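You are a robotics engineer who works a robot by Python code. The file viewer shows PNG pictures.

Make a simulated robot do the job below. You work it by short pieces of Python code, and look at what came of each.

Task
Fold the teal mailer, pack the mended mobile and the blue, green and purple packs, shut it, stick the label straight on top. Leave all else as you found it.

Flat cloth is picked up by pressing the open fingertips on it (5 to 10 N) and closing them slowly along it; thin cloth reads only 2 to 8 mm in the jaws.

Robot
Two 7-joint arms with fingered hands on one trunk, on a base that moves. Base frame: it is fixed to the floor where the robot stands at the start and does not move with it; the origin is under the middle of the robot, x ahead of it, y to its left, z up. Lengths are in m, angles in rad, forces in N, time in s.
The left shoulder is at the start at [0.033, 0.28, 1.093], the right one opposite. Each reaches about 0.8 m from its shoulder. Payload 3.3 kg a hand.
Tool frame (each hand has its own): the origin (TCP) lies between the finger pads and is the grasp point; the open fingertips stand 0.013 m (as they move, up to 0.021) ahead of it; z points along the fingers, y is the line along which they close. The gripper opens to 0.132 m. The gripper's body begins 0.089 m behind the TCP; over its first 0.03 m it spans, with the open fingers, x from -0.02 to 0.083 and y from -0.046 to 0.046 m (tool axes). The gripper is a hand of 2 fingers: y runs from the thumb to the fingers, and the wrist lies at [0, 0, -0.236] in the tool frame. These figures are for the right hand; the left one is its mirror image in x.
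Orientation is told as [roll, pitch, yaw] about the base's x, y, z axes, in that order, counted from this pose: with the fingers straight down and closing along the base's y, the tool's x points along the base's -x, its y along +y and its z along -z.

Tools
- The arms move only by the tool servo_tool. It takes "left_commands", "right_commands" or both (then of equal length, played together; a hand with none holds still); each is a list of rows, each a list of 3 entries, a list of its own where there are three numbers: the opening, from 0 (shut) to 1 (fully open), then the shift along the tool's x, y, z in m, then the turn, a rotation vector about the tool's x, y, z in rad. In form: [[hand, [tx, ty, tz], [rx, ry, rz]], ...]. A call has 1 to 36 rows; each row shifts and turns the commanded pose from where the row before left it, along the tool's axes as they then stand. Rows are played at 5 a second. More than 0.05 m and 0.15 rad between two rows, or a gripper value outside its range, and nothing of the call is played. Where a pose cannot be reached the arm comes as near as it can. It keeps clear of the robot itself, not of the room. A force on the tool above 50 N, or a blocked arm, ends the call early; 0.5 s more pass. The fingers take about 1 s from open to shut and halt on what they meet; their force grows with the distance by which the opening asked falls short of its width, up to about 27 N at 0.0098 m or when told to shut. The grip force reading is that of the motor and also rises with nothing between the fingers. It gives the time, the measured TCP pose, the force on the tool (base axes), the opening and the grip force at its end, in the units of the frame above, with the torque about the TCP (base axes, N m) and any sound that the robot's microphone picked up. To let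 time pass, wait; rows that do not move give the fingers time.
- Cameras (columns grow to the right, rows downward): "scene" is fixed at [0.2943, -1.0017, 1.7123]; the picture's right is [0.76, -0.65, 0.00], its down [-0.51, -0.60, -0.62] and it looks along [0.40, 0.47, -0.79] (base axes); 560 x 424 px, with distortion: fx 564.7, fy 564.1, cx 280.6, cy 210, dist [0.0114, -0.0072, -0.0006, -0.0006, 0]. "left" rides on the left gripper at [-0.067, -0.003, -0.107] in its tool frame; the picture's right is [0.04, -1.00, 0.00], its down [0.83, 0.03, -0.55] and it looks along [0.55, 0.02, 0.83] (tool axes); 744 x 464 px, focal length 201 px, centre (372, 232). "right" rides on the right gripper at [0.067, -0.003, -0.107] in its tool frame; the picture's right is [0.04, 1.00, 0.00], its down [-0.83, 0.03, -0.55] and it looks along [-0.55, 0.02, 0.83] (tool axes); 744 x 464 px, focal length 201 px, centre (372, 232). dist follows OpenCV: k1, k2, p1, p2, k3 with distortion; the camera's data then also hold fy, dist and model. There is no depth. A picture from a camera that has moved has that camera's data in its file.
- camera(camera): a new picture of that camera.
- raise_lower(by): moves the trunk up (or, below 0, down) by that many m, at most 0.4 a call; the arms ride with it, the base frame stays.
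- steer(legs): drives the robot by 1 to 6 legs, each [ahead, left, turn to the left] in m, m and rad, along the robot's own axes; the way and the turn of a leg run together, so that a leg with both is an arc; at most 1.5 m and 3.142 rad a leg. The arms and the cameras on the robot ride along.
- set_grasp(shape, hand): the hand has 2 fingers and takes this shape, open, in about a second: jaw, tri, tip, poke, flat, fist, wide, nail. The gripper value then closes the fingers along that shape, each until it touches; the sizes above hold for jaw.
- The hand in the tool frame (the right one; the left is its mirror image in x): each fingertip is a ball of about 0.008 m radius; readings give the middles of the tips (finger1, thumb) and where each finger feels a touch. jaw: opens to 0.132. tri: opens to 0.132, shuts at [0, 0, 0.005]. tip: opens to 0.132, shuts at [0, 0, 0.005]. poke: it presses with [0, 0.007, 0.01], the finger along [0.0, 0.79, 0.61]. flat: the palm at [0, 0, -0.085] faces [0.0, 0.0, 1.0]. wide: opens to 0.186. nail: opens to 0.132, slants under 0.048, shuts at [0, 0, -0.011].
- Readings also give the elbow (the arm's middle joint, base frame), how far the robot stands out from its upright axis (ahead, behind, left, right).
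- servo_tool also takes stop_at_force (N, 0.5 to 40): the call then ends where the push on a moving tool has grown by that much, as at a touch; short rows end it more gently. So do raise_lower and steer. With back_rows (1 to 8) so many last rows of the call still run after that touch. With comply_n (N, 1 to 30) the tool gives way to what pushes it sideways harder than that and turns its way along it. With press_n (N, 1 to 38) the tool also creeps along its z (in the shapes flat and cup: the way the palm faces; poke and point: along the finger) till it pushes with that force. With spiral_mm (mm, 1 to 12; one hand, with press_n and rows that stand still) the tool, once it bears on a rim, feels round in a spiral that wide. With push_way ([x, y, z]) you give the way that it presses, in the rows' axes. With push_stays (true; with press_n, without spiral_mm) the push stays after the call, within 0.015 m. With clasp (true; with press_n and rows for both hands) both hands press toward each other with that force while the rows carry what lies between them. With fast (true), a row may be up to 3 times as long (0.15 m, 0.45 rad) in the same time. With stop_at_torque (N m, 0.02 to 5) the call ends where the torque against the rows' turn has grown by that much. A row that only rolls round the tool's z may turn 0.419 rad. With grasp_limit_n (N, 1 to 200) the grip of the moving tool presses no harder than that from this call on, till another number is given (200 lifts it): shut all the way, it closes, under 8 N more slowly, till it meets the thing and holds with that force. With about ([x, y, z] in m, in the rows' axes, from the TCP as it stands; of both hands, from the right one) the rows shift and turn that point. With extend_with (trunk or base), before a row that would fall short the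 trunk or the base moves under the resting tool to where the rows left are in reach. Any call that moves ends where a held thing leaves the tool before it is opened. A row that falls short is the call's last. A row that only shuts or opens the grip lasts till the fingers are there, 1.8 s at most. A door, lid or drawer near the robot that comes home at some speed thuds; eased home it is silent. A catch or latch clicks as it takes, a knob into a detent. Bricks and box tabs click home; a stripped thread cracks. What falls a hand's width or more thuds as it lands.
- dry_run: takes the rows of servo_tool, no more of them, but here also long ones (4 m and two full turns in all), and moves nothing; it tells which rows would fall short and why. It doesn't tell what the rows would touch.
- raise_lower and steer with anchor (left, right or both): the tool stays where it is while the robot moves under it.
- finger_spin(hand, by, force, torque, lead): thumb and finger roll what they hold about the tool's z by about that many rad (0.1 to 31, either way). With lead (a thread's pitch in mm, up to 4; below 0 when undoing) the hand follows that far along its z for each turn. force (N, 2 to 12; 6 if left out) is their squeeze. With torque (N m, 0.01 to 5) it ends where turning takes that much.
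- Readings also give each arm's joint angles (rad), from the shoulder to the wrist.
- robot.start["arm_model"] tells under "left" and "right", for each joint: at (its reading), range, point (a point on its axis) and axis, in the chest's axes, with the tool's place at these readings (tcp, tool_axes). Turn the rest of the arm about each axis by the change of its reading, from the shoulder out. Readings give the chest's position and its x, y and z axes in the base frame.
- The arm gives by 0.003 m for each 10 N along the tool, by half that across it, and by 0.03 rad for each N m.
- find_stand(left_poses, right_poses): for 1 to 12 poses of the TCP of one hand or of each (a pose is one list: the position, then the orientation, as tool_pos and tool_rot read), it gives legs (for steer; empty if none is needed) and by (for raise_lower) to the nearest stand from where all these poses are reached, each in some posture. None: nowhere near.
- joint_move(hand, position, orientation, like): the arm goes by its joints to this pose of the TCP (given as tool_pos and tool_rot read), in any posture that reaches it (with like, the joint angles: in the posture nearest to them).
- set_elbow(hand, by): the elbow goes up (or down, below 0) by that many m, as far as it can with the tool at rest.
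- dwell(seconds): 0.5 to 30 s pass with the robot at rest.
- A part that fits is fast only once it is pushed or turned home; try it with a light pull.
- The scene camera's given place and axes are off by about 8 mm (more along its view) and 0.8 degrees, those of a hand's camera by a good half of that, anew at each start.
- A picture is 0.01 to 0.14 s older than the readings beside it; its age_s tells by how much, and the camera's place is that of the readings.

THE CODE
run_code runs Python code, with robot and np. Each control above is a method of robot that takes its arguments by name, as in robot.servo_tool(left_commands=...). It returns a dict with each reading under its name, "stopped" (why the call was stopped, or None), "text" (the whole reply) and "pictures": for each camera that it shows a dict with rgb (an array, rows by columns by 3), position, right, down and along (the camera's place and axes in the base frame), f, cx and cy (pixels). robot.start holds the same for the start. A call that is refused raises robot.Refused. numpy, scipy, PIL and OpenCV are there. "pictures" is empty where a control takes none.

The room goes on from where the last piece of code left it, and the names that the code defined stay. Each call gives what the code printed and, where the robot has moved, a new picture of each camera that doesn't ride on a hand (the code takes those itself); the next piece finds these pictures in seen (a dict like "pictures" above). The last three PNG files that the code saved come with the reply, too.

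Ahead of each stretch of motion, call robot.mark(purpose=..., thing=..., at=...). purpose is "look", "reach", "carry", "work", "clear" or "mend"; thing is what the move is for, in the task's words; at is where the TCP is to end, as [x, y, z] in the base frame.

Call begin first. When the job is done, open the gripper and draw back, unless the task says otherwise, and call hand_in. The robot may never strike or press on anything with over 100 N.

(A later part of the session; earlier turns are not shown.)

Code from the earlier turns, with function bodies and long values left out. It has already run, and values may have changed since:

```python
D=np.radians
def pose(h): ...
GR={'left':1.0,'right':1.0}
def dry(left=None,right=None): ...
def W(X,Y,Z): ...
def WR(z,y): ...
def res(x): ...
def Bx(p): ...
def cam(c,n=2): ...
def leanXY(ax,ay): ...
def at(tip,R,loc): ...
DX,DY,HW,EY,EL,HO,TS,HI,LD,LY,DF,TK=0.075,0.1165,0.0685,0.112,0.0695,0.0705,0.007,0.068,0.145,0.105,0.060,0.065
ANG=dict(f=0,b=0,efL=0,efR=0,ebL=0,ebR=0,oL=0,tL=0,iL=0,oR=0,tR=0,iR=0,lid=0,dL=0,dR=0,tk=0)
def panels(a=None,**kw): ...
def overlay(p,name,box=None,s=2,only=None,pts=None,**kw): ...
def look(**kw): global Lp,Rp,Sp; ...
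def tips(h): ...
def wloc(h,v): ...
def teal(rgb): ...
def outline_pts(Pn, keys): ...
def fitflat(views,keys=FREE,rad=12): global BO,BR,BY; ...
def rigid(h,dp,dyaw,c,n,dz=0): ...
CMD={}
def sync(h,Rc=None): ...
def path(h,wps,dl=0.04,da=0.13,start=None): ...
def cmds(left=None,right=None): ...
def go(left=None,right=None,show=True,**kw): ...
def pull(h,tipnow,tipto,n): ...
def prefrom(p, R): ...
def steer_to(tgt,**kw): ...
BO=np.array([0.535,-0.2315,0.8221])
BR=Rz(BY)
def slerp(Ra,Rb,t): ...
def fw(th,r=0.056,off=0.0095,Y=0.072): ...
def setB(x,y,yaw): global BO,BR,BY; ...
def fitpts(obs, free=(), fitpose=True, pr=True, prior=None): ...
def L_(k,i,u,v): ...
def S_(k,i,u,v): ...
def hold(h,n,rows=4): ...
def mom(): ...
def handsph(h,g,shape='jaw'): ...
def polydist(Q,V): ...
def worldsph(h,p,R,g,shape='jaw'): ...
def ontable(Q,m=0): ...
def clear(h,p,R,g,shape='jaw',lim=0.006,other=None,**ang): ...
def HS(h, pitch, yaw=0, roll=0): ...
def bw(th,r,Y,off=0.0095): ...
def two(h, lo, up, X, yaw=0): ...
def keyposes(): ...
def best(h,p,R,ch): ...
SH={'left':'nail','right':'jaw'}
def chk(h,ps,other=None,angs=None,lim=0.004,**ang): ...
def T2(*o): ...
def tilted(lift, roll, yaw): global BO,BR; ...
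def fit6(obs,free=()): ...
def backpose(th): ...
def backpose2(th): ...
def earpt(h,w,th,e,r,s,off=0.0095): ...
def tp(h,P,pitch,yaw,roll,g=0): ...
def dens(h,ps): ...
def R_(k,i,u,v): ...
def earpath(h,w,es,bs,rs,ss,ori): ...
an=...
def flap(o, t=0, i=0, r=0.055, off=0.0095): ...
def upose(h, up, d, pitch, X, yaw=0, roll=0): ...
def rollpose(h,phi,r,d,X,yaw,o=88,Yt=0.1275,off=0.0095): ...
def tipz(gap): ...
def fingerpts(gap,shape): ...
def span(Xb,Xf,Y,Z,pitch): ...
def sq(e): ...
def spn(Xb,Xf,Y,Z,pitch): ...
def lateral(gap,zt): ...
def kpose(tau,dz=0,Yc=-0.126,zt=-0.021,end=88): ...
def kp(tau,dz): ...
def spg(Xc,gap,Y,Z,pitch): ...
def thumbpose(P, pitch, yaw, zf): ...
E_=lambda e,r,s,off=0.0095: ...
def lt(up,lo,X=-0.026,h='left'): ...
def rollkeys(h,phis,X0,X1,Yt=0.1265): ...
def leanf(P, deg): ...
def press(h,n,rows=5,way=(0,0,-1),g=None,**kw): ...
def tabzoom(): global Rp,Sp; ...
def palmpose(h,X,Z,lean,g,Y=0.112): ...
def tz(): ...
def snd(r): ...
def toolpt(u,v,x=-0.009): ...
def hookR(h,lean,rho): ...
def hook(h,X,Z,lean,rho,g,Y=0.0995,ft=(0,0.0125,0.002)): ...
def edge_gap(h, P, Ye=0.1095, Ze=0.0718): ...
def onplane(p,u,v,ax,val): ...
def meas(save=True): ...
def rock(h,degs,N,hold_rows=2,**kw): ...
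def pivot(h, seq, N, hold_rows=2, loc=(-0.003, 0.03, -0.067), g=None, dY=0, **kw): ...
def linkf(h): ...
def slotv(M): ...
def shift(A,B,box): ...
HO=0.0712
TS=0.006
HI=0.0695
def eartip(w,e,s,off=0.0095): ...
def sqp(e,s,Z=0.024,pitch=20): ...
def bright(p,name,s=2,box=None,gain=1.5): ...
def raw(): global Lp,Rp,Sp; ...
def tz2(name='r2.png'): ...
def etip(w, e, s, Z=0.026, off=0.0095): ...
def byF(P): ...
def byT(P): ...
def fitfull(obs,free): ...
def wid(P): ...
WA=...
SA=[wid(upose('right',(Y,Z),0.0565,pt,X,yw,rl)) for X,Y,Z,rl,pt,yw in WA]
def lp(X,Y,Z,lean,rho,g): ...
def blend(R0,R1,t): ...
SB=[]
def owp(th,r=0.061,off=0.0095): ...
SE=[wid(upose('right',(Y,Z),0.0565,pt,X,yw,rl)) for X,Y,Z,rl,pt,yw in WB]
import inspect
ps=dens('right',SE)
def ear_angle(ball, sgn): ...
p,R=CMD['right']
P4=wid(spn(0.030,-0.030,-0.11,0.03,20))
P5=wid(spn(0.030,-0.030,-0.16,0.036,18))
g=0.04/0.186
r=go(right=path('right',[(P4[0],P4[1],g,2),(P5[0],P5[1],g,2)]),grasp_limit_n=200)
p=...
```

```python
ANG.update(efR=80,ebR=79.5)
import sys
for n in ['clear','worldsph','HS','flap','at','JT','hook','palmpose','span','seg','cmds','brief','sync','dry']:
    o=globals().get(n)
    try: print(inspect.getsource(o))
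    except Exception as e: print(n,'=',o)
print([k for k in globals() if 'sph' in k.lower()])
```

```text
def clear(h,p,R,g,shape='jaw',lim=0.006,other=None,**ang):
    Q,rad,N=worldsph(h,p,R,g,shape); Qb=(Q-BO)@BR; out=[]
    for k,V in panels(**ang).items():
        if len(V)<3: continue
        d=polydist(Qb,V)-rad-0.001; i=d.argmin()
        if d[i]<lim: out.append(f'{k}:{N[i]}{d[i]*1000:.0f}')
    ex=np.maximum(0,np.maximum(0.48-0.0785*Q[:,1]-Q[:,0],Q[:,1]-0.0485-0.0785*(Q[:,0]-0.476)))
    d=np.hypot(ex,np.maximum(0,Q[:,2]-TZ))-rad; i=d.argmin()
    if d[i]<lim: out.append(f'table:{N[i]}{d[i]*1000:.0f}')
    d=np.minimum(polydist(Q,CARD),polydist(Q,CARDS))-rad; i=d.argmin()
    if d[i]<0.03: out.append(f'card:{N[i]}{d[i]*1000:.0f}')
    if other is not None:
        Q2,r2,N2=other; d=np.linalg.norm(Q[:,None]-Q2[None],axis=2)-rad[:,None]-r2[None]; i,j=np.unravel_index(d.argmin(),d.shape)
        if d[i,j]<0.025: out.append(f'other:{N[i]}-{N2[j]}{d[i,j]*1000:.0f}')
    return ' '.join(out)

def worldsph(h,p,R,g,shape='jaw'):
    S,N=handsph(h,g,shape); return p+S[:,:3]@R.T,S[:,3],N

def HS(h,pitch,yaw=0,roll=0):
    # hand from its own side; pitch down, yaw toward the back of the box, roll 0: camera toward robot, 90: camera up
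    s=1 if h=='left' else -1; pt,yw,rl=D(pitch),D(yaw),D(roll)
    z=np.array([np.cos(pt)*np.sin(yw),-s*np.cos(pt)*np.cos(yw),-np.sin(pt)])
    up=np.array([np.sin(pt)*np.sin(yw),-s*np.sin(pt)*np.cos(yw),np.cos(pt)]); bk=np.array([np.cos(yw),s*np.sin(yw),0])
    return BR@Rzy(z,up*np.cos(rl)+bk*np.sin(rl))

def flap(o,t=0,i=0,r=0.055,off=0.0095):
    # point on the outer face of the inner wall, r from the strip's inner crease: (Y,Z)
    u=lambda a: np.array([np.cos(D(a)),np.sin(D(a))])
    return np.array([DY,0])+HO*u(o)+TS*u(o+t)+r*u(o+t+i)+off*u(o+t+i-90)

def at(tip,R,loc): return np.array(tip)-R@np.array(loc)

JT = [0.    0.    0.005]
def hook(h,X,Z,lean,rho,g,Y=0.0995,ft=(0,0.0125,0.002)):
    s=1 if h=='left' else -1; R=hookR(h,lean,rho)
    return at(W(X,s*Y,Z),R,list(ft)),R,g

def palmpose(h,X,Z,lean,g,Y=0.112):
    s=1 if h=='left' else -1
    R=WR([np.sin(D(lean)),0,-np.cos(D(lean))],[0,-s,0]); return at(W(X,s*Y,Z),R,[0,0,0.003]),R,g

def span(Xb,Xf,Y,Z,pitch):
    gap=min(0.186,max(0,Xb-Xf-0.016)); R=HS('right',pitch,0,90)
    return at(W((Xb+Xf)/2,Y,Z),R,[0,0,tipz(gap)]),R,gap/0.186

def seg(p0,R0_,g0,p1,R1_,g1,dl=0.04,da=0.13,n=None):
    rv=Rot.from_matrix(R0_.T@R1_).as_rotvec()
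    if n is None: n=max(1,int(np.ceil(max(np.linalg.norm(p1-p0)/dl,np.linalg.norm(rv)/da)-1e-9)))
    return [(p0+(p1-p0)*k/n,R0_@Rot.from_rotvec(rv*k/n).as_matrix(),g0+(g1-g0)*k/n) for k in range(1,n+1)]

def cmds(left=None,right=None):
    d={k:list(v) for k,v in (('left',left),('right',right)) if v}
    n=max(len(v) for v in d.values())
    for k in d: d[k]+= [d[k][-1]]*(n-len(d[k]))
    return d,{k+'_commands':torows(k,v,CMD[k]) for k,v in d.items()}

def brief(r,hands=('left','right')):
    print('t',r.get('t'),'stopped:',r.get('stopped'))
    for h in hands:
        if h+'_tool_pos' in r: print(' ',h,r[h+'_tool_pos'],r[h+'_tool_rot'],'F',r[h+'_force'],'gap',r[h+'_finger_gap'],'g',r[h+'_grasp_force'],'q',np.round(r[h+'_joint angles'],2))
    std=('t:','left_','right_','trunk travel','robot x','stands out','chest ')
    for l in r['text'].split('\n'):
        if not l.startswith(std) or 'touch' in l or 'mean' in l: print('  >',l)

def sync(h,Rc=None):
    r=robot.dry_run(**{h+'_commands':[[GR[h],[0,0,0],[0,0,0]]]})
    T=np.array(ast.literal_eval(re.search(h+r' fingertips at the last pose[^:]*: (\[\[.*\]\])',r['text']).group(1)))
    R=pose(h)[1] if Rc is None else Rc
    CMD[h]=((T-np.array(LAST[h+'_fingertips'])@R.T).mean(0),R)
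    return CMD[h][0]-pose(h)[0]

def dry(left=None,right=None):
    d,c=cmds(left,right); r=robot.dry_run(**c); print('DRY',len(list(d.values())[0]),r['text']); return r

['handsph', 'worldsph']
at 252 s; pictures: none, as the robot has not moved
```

```python
def follow(h,P,phi0=5):
    # quasi-static angles (outer wall, top creases) of the flap for a hand pose
    s=1 if h=='left' else -1
    Q,rad,N=worldsph(h,*P,SH[h]); Qb=(Q-BO)@BR
    m=np.abs(Qb[:,0])<0.075+rad*0.5; q=np.c_[s*Qb[m,1],Qb[m,2]]; rr=rad[m]+0.001; NN=[n for n,k in zip(N,m) if k]
    best=None
    for o in np.arange(0,91,1.):
        for ph in np.arange(phi0,181,2.5):
            a=np.array([DY,0.]); b=a+HO*np.array([np.cos(D(o)),np.sin(D(o))]); c=b+TS*np.array([np.cos(D(o+ph/2)),np.sin(D(o+ph/2))])
            ok=True; dm=(9,'','')
            for nm,p0,L,th in (('o',a,HO+0.003,o),('i',c,HI,o+ph)):
                u=np.array([np.cos(D(th)),np.sin(D(th))]); n=np.array([u[1],-u[0]])
                al=(q-p0)@u; ds=(q-p0)@n-rr; k=(al>-0.002)&(al<L+0.004)
                if nm=='i' and ph>90: k&=(ds>-0.03)
                if k.any():
                    j=np.where(k)[0][ds[k].argmin()]
                    if ds[j]<0: ok=False
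                    if ds[j]<dm[0]: dm=(ds[j],nm+f'{al[j]:.3f}',NN[j])
            if ok:
                e=0.2*o+ (0.00125*(ph-phi0)**2 if ph-phi0<36 else 0.00125*36**2+0.09*(ph-phi0-36))
                if best is None or e<best[0]: best=(e,o,ph,dm[1],dm[2])
                break
    return best[1:] if best else None
def U(up,d,pitch,X,yaw): 
    return wid(upose('right',np.array(up),d,pitch,X,yaw))
K=[U((0.215,-0.032),0.056,6,-0.060,10),U((0.192,-0.026),0.054,5,-0.062,10),U((0.180,-0.010),0.050,4,-0.062,10),U((0.176,0.008),0.046,5,-0.062,10),
   U(owp(35,0.062),0.042,7,-0.061,10),U(owp(50,0.064),0.040,10,-0.060,10),U(owp(64,0.070),0.040,13,-0.057,9),U(owp(76,0.078),0.043,14,-0.050,7),
   U(flap(86,10,10,0.014),0.048,14,-0.042,5),U(flap(89,17,17,0.026),0.055,18,-0.035,3),U(flap(90,23,23,0.038),0.062,26,-0.03,1)]
for i,P in enumerate(K):
    f=follow('right',P); print(i,np.round(Bx(P[0]),3),round(P[2]*0.186,3),f,'|',clear('right',*P,'wide',0.006,worldsph('left',*pose('left'),GR['left']),oR=f[0],tR=f[1]/2,iR=f[1]/2))
ps,an=rollkeys('right',[60,75,90,105,120,135,150,165,180],-0.03,0.0)
for P,a in zip(ps,an):
    P=wid(P); print(np.round(Bx(P[0]),3),round(P[2]*0.186,3),np.round(BR.T@P[1][:,2],2),a['tR']*2,'|',clear('right',*P,'wide',0.004,worldsph('left',*pose('left'),GR['left']),efR=90,ebR=90,**a))
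```

```text
0 [-0.061 -0.223 -0.059] 0.04 (np.float64(0.0), np.float64(10.0), 'i0.068', 'Fmid') | iR:Fmid1
1 [-0.063 -0.199 -0.052] 0.038 (np.float64(0.0), np.float64(20.0), 'i0.044', 'Fmid') | iR:Fmid0
2 [-0.063 -0.187 -0.035] 0.034 (np.float64(8.0), np.float64(27.5), 'i0.007', 'Fmid') | oR:Fdist4 tR:Fdist2 iR:Fmid1
3 [-0.063 -0.183 -0.014] 0.03 (np.float64(22.0), np.float64(17.5), 'i0.007', 'Fmid') | oR:Fdist2 tR:Fdist2 iR:Fmid0
4 [-0.062 -0.18   0.007] 0.026 (np.float64(36.0), np.float64(5.0), 'i0.013', 'Fmid') | oR:Fdist2 tR:Fdist1 iR:Fmid0
5 [-0.061 -0.173  0.023] 0.024 (np.float64(49.0), np.float64(5.0), 'o0.063', 'Ftip') | oR:Ftip0 tR:Fdist0 iR:Fdist1
6 [-0.058 -0.165  0.039] 0.024 (np.float64(64.0), np.float64(5.0), 'o0.069', 'Ftip') | oR:Ftip1 tR:Ftip1 iR:Fdist3
7 [-0.051 -0.155  0.053] 0.027 (np.float64(76.0), np.float64(5.0), 'o0.077', 'Ftip') | oR:Ftip2 tR:Ftip1 iR:Ftip1
8 [-0.043 -0.137  0.071] 0.032 (np.float64(86.0), np.float64(20.0), 'i0.014', 'Ftip') | iR:Ftip1
9 [-0.036 -0.123  0.079] 0.039 (np.float64(90.0), np.float64(30.0), 'i0.026', 'Ftip') | efR:Ttip-2 oR:Ttip1 iR:Ftip0
Traceback (most recent call last):
  File "code181", line 30, in <module>
    f=follow('right',P); print(i,np.round(Bx(P[0]),3),round(P[2]*0.186,3),f,'|',clear('right',*P,'wide',0.006,worldsph('left',*pose('left'),GR['left']),oR=f[0],tR=f[1]/2,iR=f[1]/2))
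                                                                                                                                                           ~^^^
TypeError: 'NoneType' object is not subscriptable
at 252 s; pictures: none, as the robot has not moved
```

```python
def UL(up,lo,X,yaw=0):
    v=np.array(up)-np.array(lo); return U(up,np.linalg.norm(v),np.degrees(np.arctan2(-v[0],v[1])),X,yaw)
K=K[:9]+[UL(flap(88,17,17,0.026),(0.129,0.052),-0.036,3),UL(flap(89,23,23,0.038),(0.128,0.052),-0.032,1)]
LO=worldsph('left',*pose('left'),GR['left'])
for i,P in enumerate(K[8:]):
    f=follow('right',P); print(i,np.round(Bx(P[0]),3),round(P[2]*0.186,3),np.round(BR.T@P[1][:,2],2),f,'|',clear('right',*P,'wide',0.006,LO,efR=90,ebR=90,oR=f[0],tR=f[1]/2,iR=f[1]/2))
ps,an=rollkeys('right',[60,75,90,105,120,135,150,165,180],-0.03,0.0)
for P,a in zip(ps,an):
    P=wid(P); print(np.round(Bx(P[0]),3),round(P[2]*0.186,3),np.round(BR.T@P[1][:,2],2),a['tR']*2,follow('right',P),'|',clear('right',*P,'wide',0.004,LO,efR=90,ebR=90,**a))
g=0.04/0.186
BK=[(p,R,g) for p,R,_ in SE[::-1][1:-2]]
ps=dens('right',BK+K); print(len(ps)); chk('right',ps[:len(BK)+1],lim=0.008)
dry(right=ps)
```

```text
0 [-0.043 -0.137  0.071] 0.032 [ 0.08  0.97 -0.24] (np.float64(86.0), np.float64(20.0), 'i0.014', 'Ftip') | iR:Ftip1
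1 [-0.037 -0.125  0.08 ] 0.039 [ 0.05  0.95 -0.32] (np.float64(89.0), np.float64(30.0), 'i0.026', 'Ftip') | oR:Ttip3 iR:Ftip0
2 [-0.032 -0.116  0.084] 0.051 [ 0.02  0.87 -0.49] (np.float64(90.0), np.float64(45.0), 'i0.037', 'Ftip') | oR:Ttip2 iR:Ftip1
[-0.03  -0.105  0.085] 0.06 [-0.    0.76 -0.65] 60.0 (np.float64(90.0), np.float64(60.0), 'o0.053', 'Ttip') | oR:Ttip1 iR:Ftip1
[-0.03  -0.101  0.077] 0.06 [-0.    0.67 -0.74] 75.0 (np.float64(90.0), np.float64(75.0), 'o0.048', 'Ttip') | oR:Ttip0 iR:Ftip2
[-0.025 -0.099  0.068] 0.059 [ 0.    0.58 -0.81] 90.0 (np.float64(89.0), np.float64(90.0), 'o0.043', 'Ttip') | oR:Ttip1 iR:Ftip2
[-0.013 -0.098  0.06 ] 0.055 [-0.    0.49 -0.87] 105.0 None | oR:Ttip1 iR:Ftip2
[-0.005 -0.099  0.053] 0.049 [-0.    0.39 -0.92] 120.0 None | oR:Ttip1 iR:Ftip1
[ 0.    -0.101  0.046] 0.041 [-0.    0.28 -0.96] 135.0 None | oR:Ttip1 iR:Ftip2
[-0.    -0.104  0.04 ] 0.032 [ 0.    0.19 -0.98] 150.0 None | oR:Ttip1 iR:Ftip2
[-0.    -0.108  0.036] 0.022 [-0.    0.1  -0.99] 165.0 None | oR:Ttip1 iR:Ftip2
[ 0.    -0.113  0.033] 0.011 [-0.    0.03 -1.  ] 180.0 None | oR:Ttip1 iR:Ftip2
24
DRY 24 every row is in reach
right fingertips at the last pose, as now bent (base frame): [[0.536, -0.218, 0.927], [0.528, -0.244, 0.879]]
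at 252 s; pictures: scene
```

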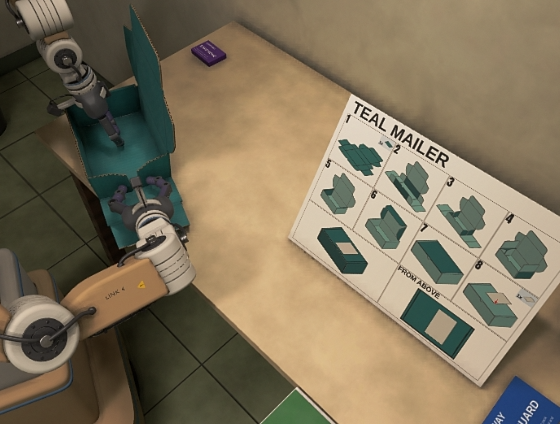

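```python
robot.mark(purpose="reach",thing="teal mailer: right side flap",at=list(map(float,K[2][0])))
r=go(right=dens('right',BK+K[:4]))
if not r['stopped']:
    robot.mark(purpose="work",thing="teal mailer: right side wall",at=list(map(float,K[6][0])))
    r=go(right=dens('right',K[4:7]),stop_at_force=5)
print(r['left_force'],tips('left'))
look(oR=64,iR=10,efR=84,ebR=84)
```

```text
t 255.8 stopped: None
  right [0.4824, -0.2902, 0.8077] [1.481, -0.003, -0.456] F [-0.3, -0.2, -1.2] gap 0.0223 g 0.1 q [ 0.44  0.52 -0.85  1.25 -0.72  0.63  0.24]
  > left_touch: [-, [-0.0048, -0.0203, 0.0136]]
  > right_touch: [[0.0008, 0.0386, -0.0107], -]
  > right joints allow a turn about the tool's z of: [3.142, -4.363]
  err right [-0.0006  0.0008  0.0001] 0.004 tips [array([-0.0628, -0.1792, -0.0036]), array([-0.0634, -0.1811, -0.0305])]
t 258.5 stopped: None
  right [0.4911, -0.276, 0.8617] [1.344, -0.001, -0.44] F [0.2, -0.8, -1.3] gap 0.0233 g 0.1 q [ 0.46  0.58 -0.76  1.61 -0.78  0.29  0.48]
  > left_touch: [-, [-0.0042, -0.0197, 0.0138]]
  > right_touch: [[0.0043, 0.0268, 0.0101], -]
  > right joints allow a turn about the tool's z of: [2.793, -3.84]
  err right [-0.0014 -0.0009  0.0002] 0.003 tips [array([-0.0585, -0.1574,  0.059 ]), array([-0.0592, -0.1653,  0.0195])]
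[0.9, 1.2, 14.2] [array([0.0022, 0.0155, 0.0112]), array([0.0015, 0.0512, 0.0109])]
at 259 s; pictures: scene, l.png, r.png, s.png
```

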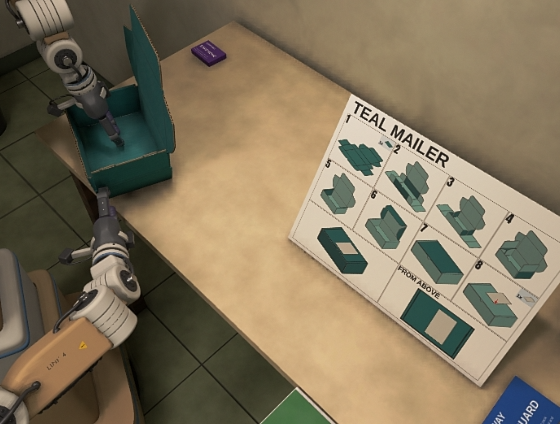

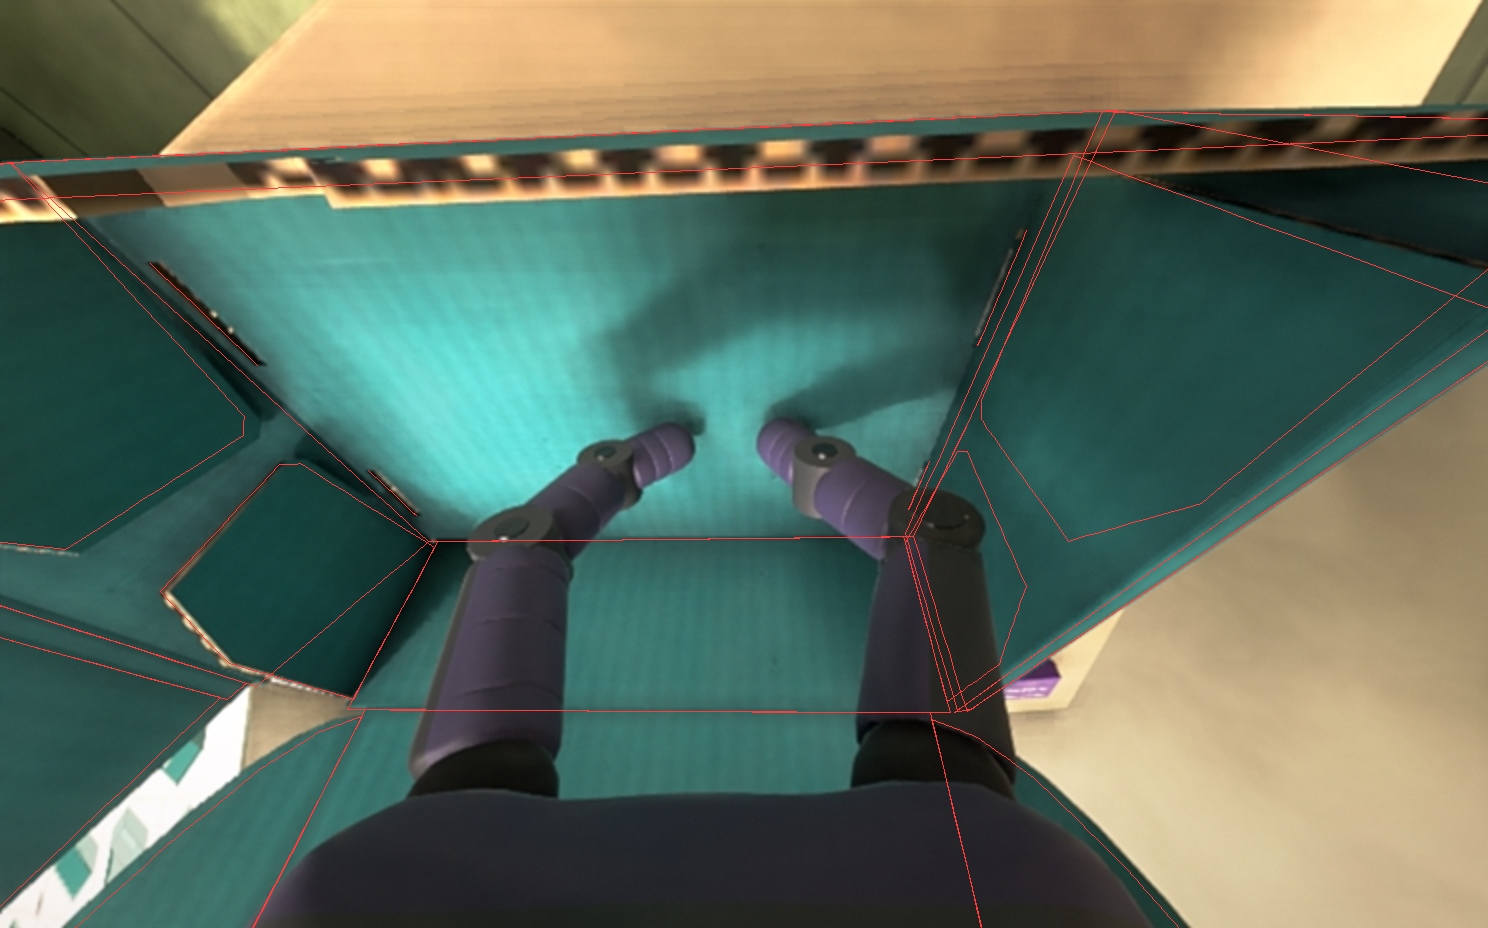

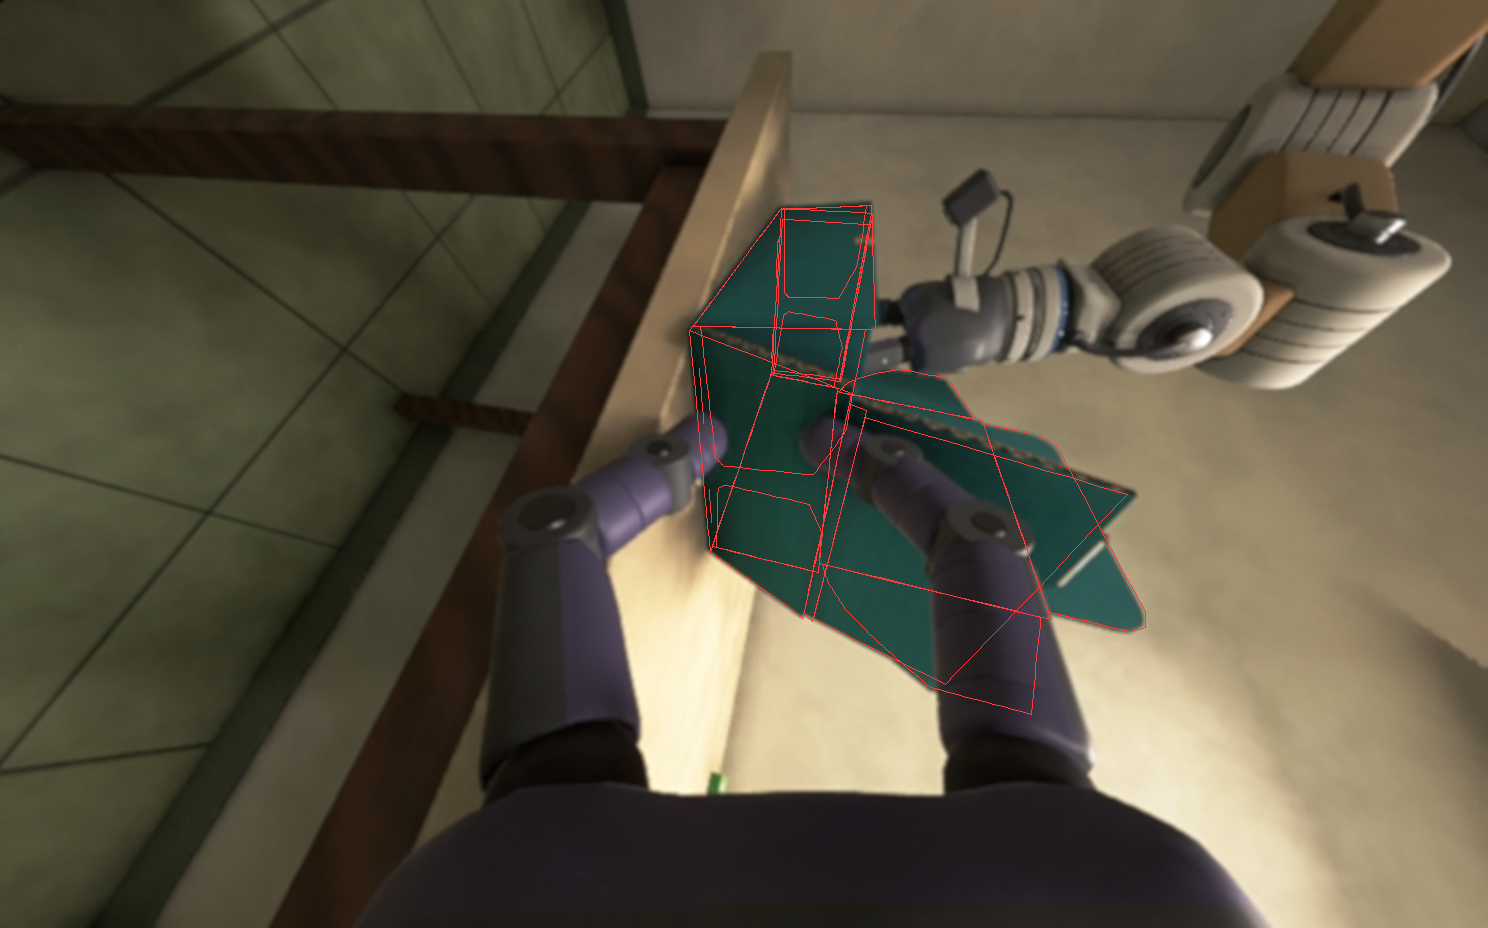

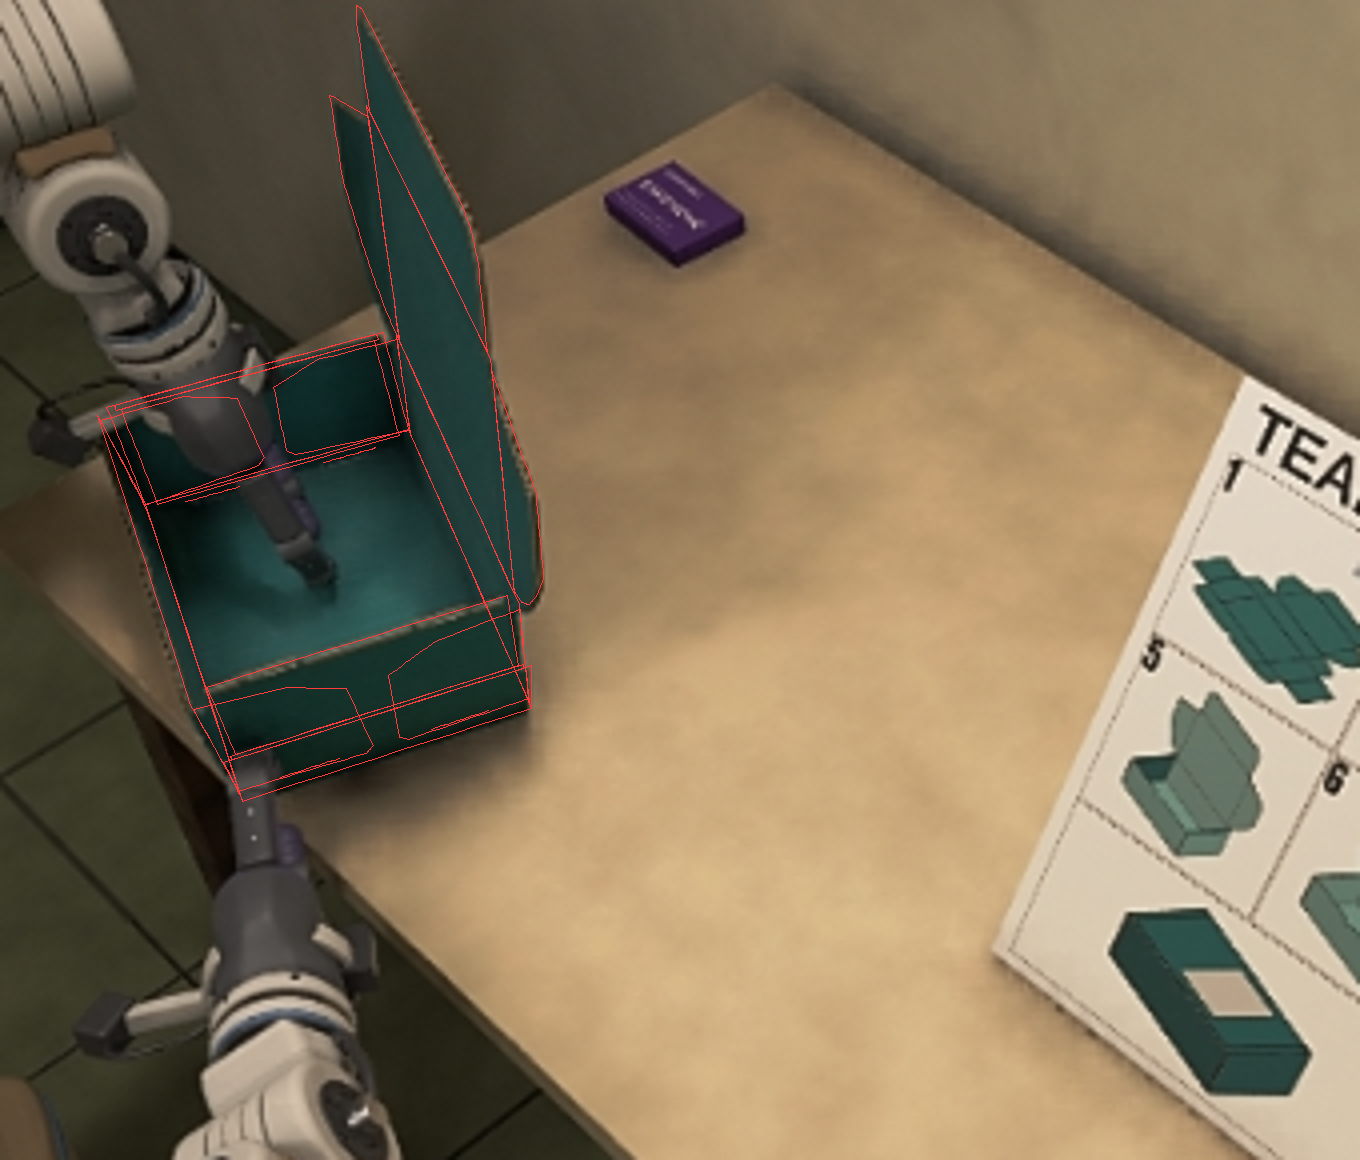

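```python
rk,an=rollkeys('right',[60,75,90,105,120,135,150,165,180],-0.028,0.0); rk=[wid(P) for P in rk]
robot.mark(purpose="work",thing="teal mailer: right inner wall",at=list(map(float,rk[2][0])))
ps=path('right',[K[7]+(2,),K[8]+(2,),K[9]+(2,),K[10]+(2,),rk[0]+(2,),rk[1]+(2,),rk[2]+(2,)])
r=go(right=ps,stop_at_force=9)
print(r['left_force'],tips('left'))
look(oR=90,tR=45,iR=45,efR=89,ebR=89)
```

```text
t 263.3 stopped: None
  right [0.5429, -0.2224, 0.8919] [0.616, 0.0, -0.284] F [-4.1, -3.8, 3.2] gap 0.0503 g 2.1 q [ 1.23  0.18 -1.16  1.4  -1.28 -0.12  1.02]
  > left_touch: [-, [-0.0051, -0.02, 0.0144]]
  > right_touch: [[-0.0008, 0.033, 0.0135], [-0.0006, -0.0266, 0.0081]]
  > right joints allow a turn about the tool's z of: [2.094, -4.712]
  err right [-0.0016 -0.001   0.0016] 0.007 tips [array([-0.0243, -0.0699,  0.0857]), array([-0.0247, -0.1227,  0.0482])]
[0.8, 0.6, 17.2] [array([0.0029, 0.0164, 0.0114]), array([0.0022, 0.0521, 0.0112])]
at 263 s; pictures: scene, l.png, r.png, s.png
```

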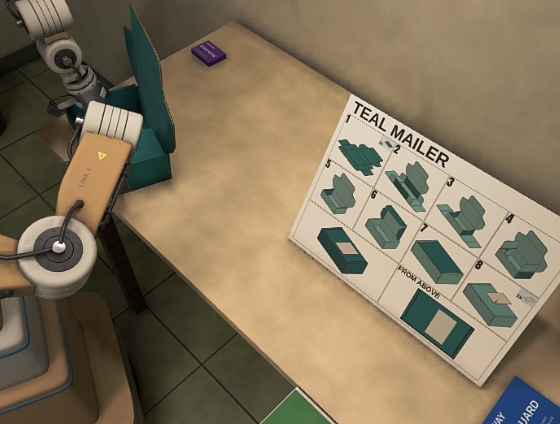

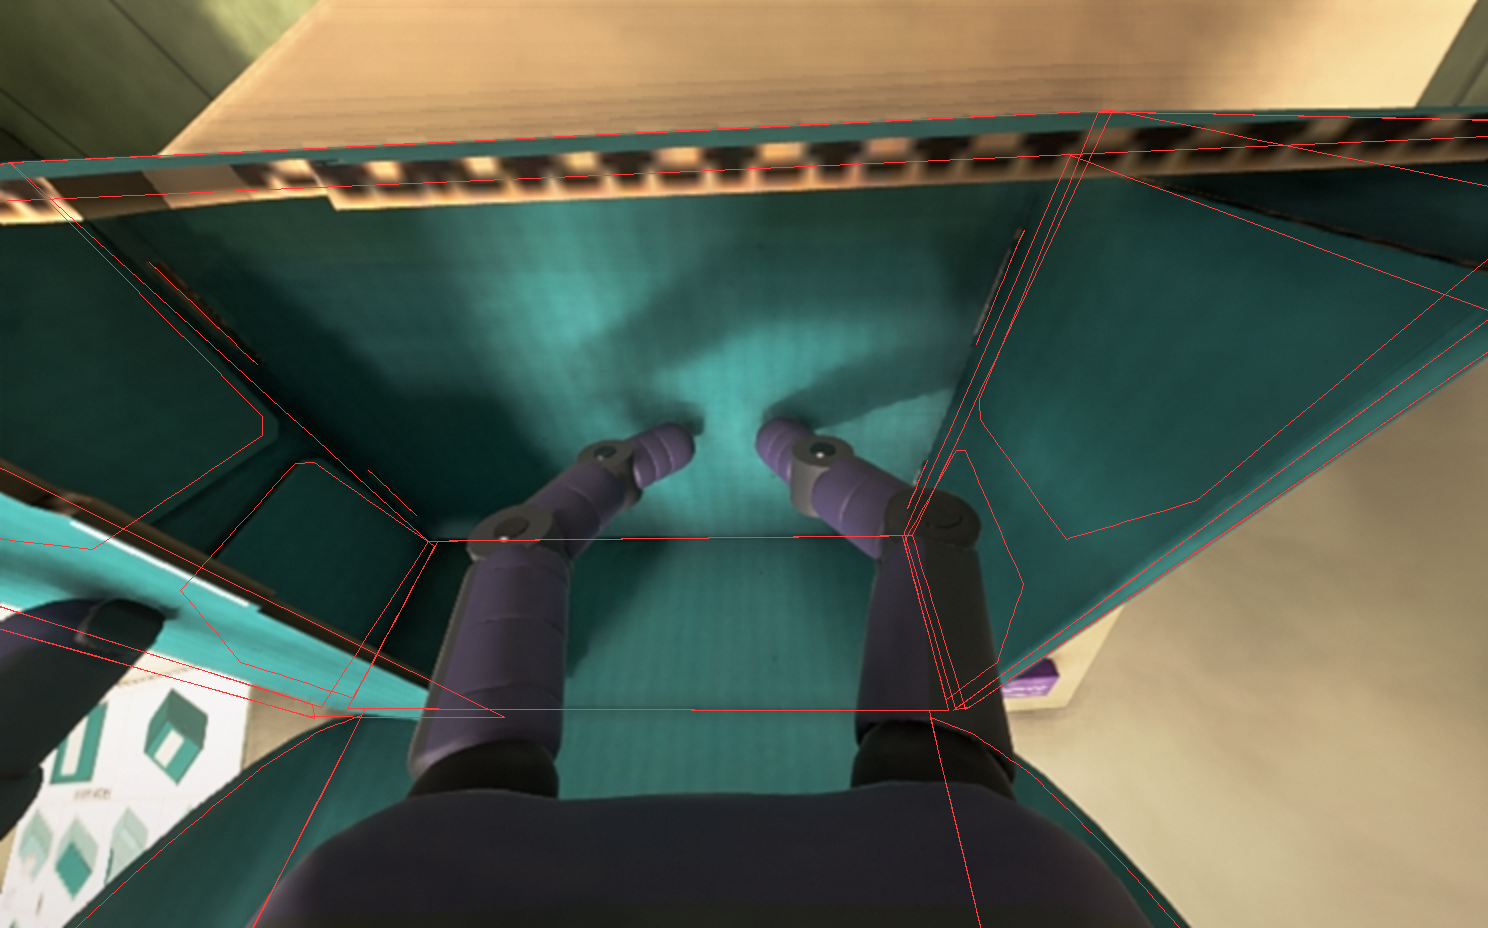

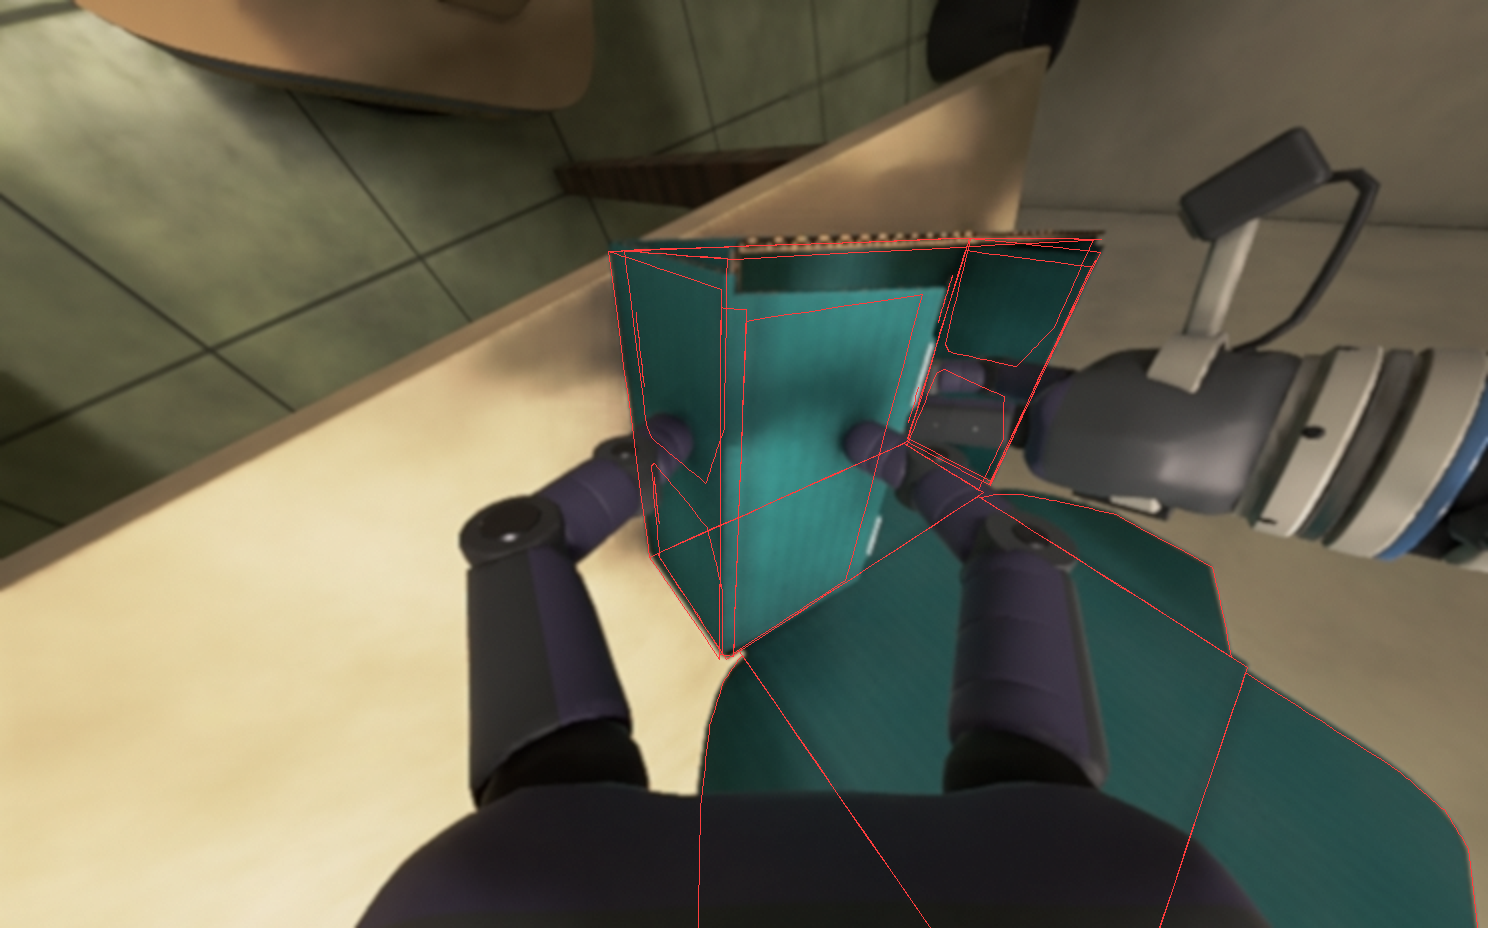

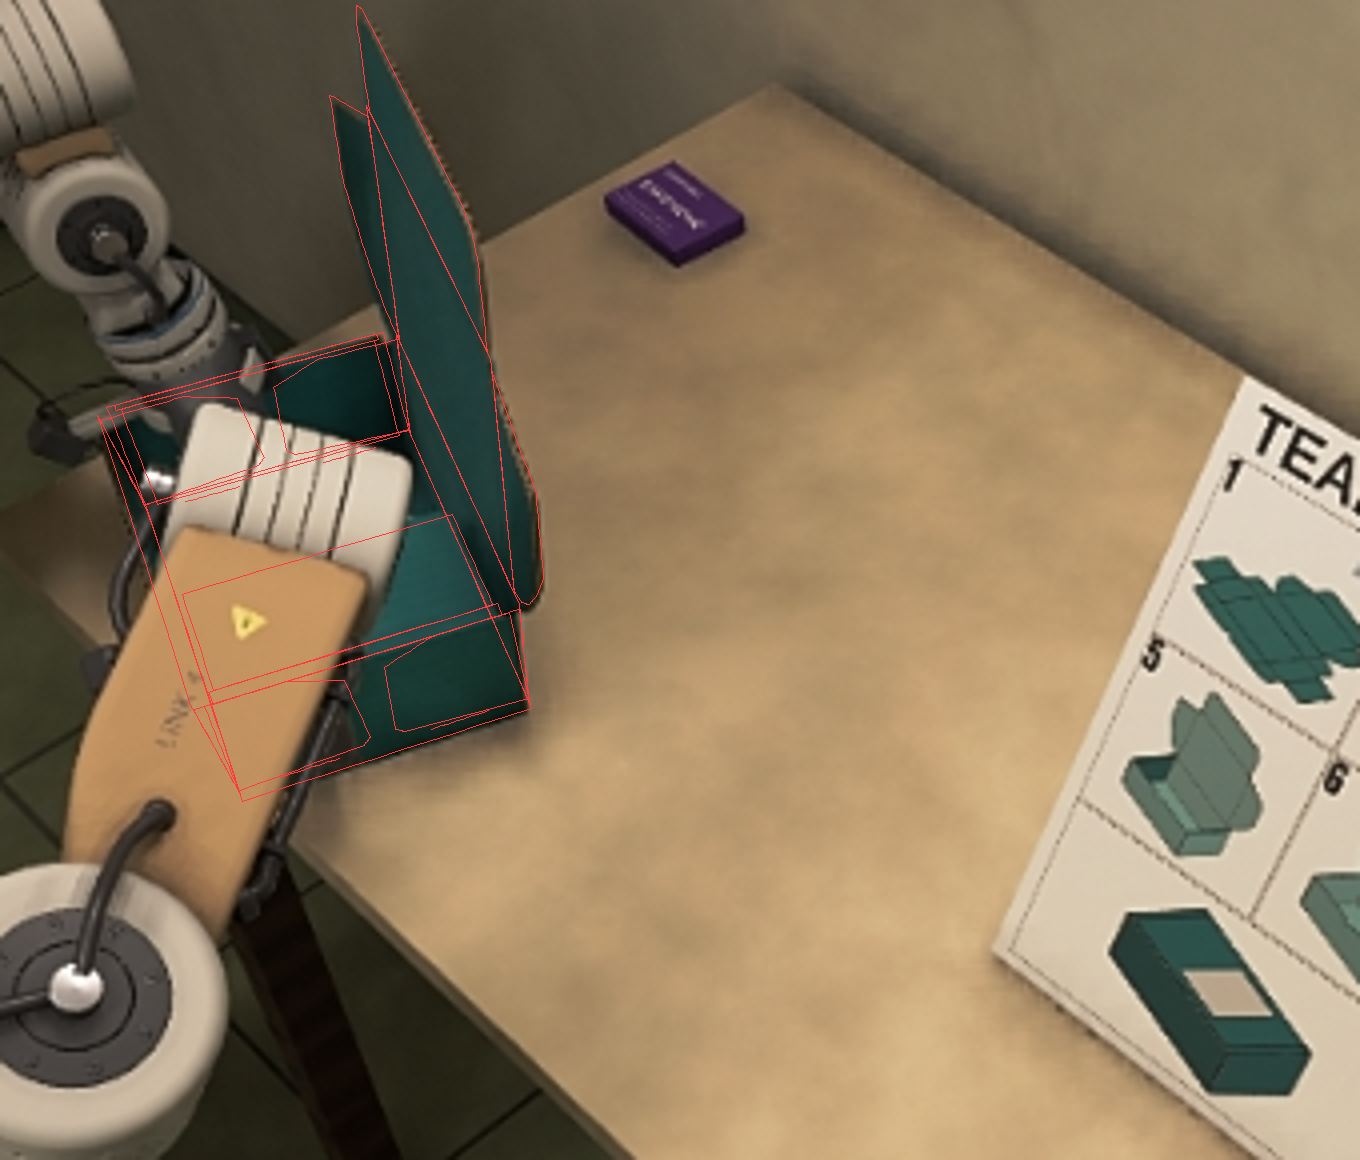

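```python
def ULL(up,lo,X,lean):
    a=np.array([X,-up[0],up[1]]); b=np.array([X,-lo[0],lo[1]]); v=a-b; d=np.linalg.norm(v); y=v/d
    z0=np.array([0,y[2],-y[1]]); z=z0*np.cos(D(lean))+np.array([1,0,0])*np.sin(D(lean))
    R=WR(z,y); gap=max(0,d-0.016)
    return at(W(*((a+b)/2)),R,[0,0,0.005 if gap>0.03 else 0.004]),R,float(gap/0.186)
PH=[105,120,135,150,165,177]
RK=[];RA=[]
for phi,rr,zl,X,ln in zip(PH,[0.046,0.047,0.049,0.052,0.055,0.056],[0.039,0.033,0.027,0.021,0.016,0.013],[-0.016,-0.006,0.004,0.013,0.02,0.025],[6,14,23,32,39,43]):
    up=flap(90,phi/2,phi/2,rr,0.0105); P=ULL(up,(0.1265,zl),X,ln); RK.append(P); a=dict(oR=90,tR=phi/2,iR=phi/2,efR=90,ebR=90); RA.append(a)
    print(phi,np.round(up,4),np.round(Bx(P[0]),3),round(P[2]*0.186,3),np.round(BR.T@P[1][:,2],2),'|',clear('right',*P,'wide',0.005,LO,**a))
for X in (0.015,0.025,0.033):
  for ln in (43,47):
    P=wid(hook('right',X,0.012,ln,11,0.06)); print(X,ln,np.round(Bx(P[0]),3),np.round(BR.T@P[1][:,2],2),clear('right',*P,'wide',0.005,LO,oR=90,tR=90,iR=90,efR=90,ebR=90))
ps=path('right',[P+(2,) for P in RK]); dry(right=ps)
print(np.round(handsph('right',0.04,'wide')[0],3).tolist(),handsph('right',0.04,'wide')[1])
```

```text
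105 [0.0646 0.0731] [-0.017 -0.098  0.06 ] 0.055 [ 0.1   0.48 -0.87] | oR:Ttip1 iR:Ftip2
120 [0.0654 0.0598] [-0.007 -0.098  0.051] 0.051 [ 0.24  0.39 -0.89] | oR:Ttip1 iR:Ftip1
135 [0.0689 0.0463] [ 0.002 -0.099  0.041] 0.045 [ 0.39  0.29 -0.87] | oR:Ttip1 iR:Ftip2
150 [0.0756 0.033 ] [ 0.01  -0.102  0.031] 0.036 [ 0.53  0.19 -0.83] | oR:Ttip1 iR:Ftip1
165 [0.0862 0.0216] [ 0.017 -0.107  0.022] 0.025 [ 0.63  0.11 -0.77] | f:cam2 efR:cam2 oR:Ttip1 iR:Ftip1
177 [0.0971 0.016 ] [ 0.022 -0.112  0.017] 0.014 [ 0.68  0.07 -0.73] | f:cam1 efR:cam1 oR:Ttip1 tR:palm1 iR:Ftip2
0.015 43 [ 0.015 -0.112  0.012] [ 0.67  0.19 -0.72] base:Ttip0 efR:palm2 ebR:Ttip2 oR:Ttip-3 tR:palm-2 iR:palm-2 table:Ttip1
0.015 47 [ 0.015 -0.112  0.012] [ 0.72  0.19 -0.67] base:Ttip0 f:palm-0 efR:palm-3 ebR:Ttip2 oR:palm-5 tR:palm-7 iR:palm-7 table:Ttip1
0.025 43 [ 0.025 -0.112  0.012] [ 0.67  0.19 -0.72] base:Ttip0 efR:palm2 ebR:Ttip2 oR:Ttip-3 tR:palm-2 iR:palm-2 table:Ttip1
0.025 47 [ 0.025 -0.112  0.012] [ 0.72  0.19 -0.67] base:Ttip0 efR:palm-3 ebR:Ttip2 oR:palm-5 tR:palm-7 iR:palm-7 table:Ttip1
0.033 43 [ 0.033 -0.112  0.012] [ 0.67  0.19 -0.72] base:Ttip0 f:cam2 efR:palm2 ebR:Ttip2 oR:Ttip-3 tR:palm-2 iR:palm-2 table:Ttip1
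0.033 47 [ 0.033 -0.112  0.012] [ 0.72  0.19 -0.67] base:Ttip0 f:cam3 efR:palm-3 ebR:Ttip2 oR:palm-5 tR:palm-7 iR:palm-7 table:Ttip1
DRY 12 every row is in reach
right fingertips at the last pose, as now bent (base frame): [[0.597, -0.214, 0.839], [0.579, -0.276, 0.834]]
[[0.0, 0.031, -0.089, 0.012], [0.0, 0.033, -0.08, 0.012], [0.0, 0.036, -0.07, 0.012], [0.0, 0.038, -0.061, 0.012], [0.0, 0.041, -0.052, 0.012], [0.0, 0.043, -0.043, 0.012], [0.0, 0.038, -0.035, 0.01], [0.0, 0.034, -0.027, 0.01], [0.0, 0.029, -0.019, 0.01], [0.0, 0.025, -0.011, 0.008], [0.0, 0.021, -0.006, 0.008], [0.0, 0.016, -0.0, 0.008], [0.0, 0.012, 0.005, 0.008], [0.0, -0.031, -0.089, 0.012], [0.0, -0.033, -0.08, 0.012], [0.0, -0.036, -0.07, 0.012], [0.0, -0.038, -0.061, 0.012], [0.0, -0.041, -0.052, 0.012], [0.0, -0.043, -0.043, 0.012], [0.0, -0.038, -0.035, 0.01], [0.0, -0.034, -0.027, 0.01], [0.0, -0.029, -0.019, 0.01], [0.0, -0.025, -0.011, 0.008], [0.0, -0.021, -0.006, 0.008], [0.0, -0.016, -0.0, 0.008], [0.0, -0.012, 0.005, 0.008], [0.0, -0.025, -0.107, 0.022], [0.0, -0.025, -0.125, 0.022], [0.0, 0.0, -0.107, 0.022], [0.0, 0.0, -0.125, 0.022], [0.0, 0.025, -0.107, 0.022], [0.0, 0.025, -0.125, 0.022], [0.0, 0.0, -0.15, 0.034], [0.0, 0.0, -0.18, 0.037], [0.0, 0.0, -0.21, 0.04], [0.0, 0.0, -0.236, 0.048], [0.068, 0.0, -0.108, 0.02], [0.06, 0.0, -0.125, 0.012], [0.048, 0.0, -0.14, 0.012], [0.036, 0.0, -0.155, 0.012]] ['Fprox', 'Fprox', 'Fprox', 'Fprox', 'Fprox', 'Fmid', 'Fmid', 'Fmid', 'Fmid', 'Fdist', 'Fdist', 'Fdist', 'Ftip', 'Tprox', 'Tprox', 'Tprox', 'Tprox', 'Tprox', 'Tmid', 'Tmid', 'Tmid', 'Tmid', 'Tdist', 'Tdist', 'Tdist', 'Ttip', 'palm', 'palm', 'palm', 'palm', 'palm', 'palm', 'wrist', 'wrist', 'wrist', 'wrist', 'cam', 'cam', 'cam', 'cam']
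at 263 s; pictures: scene
```

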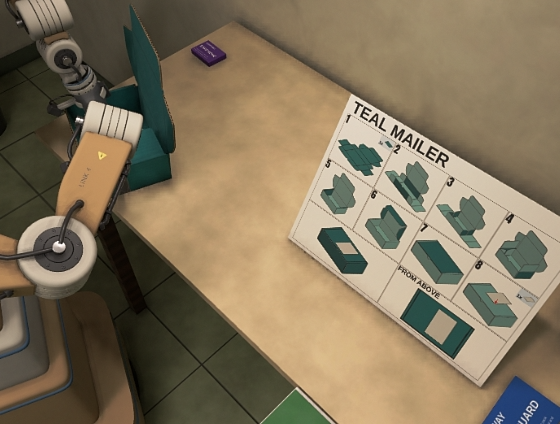

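```python
RK=[];RA=[]
for phi,rr,zl,X,ln in zip(PH,[0.046,0.047,0.049,0.051,0.052,0.052],[0.039,0.033,0.027,0.021,0.017,0.0145],[-0.018,-0.010,-0.002,0.006,0.012,0.017],[6,14,23,31,38,44]):
    up=flap(90,phi/2,phi/2,rr,0.0105); P=ULL(up,(0.1265,zl),X,ln); RK.append(P); a=dict(oR=90,tR=phi/2,iR=phi/2,efR=90,ebR=90); RA.append(a)
    print(phi,np.round(up,4),np.round(Bx(P[0]),3),round(P[2]*0.186,3),np.round(BR.T@P[1][:,2],2),'|',clear('right',*P,'wide',0.006,LO,**a))
robot.mark(purpose="work",thing="teal mailer: right inner wall",at=list(map(float,RK[3][0])))
r=go(right=path('right',[P+(2,) for P in RK[:4]]),stop_at_force=9)
print(r['left_force'],tips('left'))
look(**RA[3])
```

```text
105 [0.0646 0.0731] [-0.019 -0.098  0.06 ] 0.055 [ 0.1   0.48 -0.87] | efR:Ttip5 oR:Ttip1 iR:Ftip2
120 [0.0654 0.0598] [-0.011 -0.098  0.051] 0.051 [ 0.24  0.39 -0.89] | efR:Ttip5 oR:Ttip1 iR:Ftip1
135 [0.0689 0.0463] [-0.004 -0.099  0.041] 0.045 [ 0.39  0.29 -0.87] | oR:Ttip1 iR:Ftip2
150 [0.0761 0.0338] [ 0.003 -0.102  0.032] 0.036 [ 0.52  0.21 -0.83] | ebR:Ttip6 oR:Ttip1 iR:Ftip2
165 [0.087  0.0245] [ 0.01  -0.107  0.024] 0.024 [ 0.62  0.15 -0.77] | ebR:Ttip5 oR:Ttip1 iR:Ftip1
177 [0.0973 0.02  ] [ 0.014 -0.112  0.02 ] 0.014 [ 0.69  0.13 -0.71] | ebR:Ttip5 oR:Ttip1 tR:palm4 iR:Ftip2
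t 265.7 stopped: None
  right [0.5697, -0.2319, 0.8558] [0.286, -0.521, -0.428] F [-2.7, -1.5, 0.9] gap 0.0335 g 6.7 q [ 1.32 -0.04 -1.53  1.56 -1.31 -0.81  1.48]
  > left_touch: [-, [-0.0048, -0.019, 0.0144]]
  > right_touch: [[0.0013, 0.0179, 0.0067], [0.0011, -0.0171, 0.0043]]
  > right joints allow a turn about the tool's z of: [1.745, -3.316]
  err right [0.0004 0.0001 0.0021] 0.004 tips [array([ 0.0056, -0.0787,  0.0361]), array([ 0.0048, -0.1232,  0.0244])]
[-0.4, 0.8, 14.6] [array([0.0031, 0.0167, 0.0113]), array([0.0024, 0.0524, 0.011 ])]
at 266 s; pictures: scene, l.png, r.png, s.png
```

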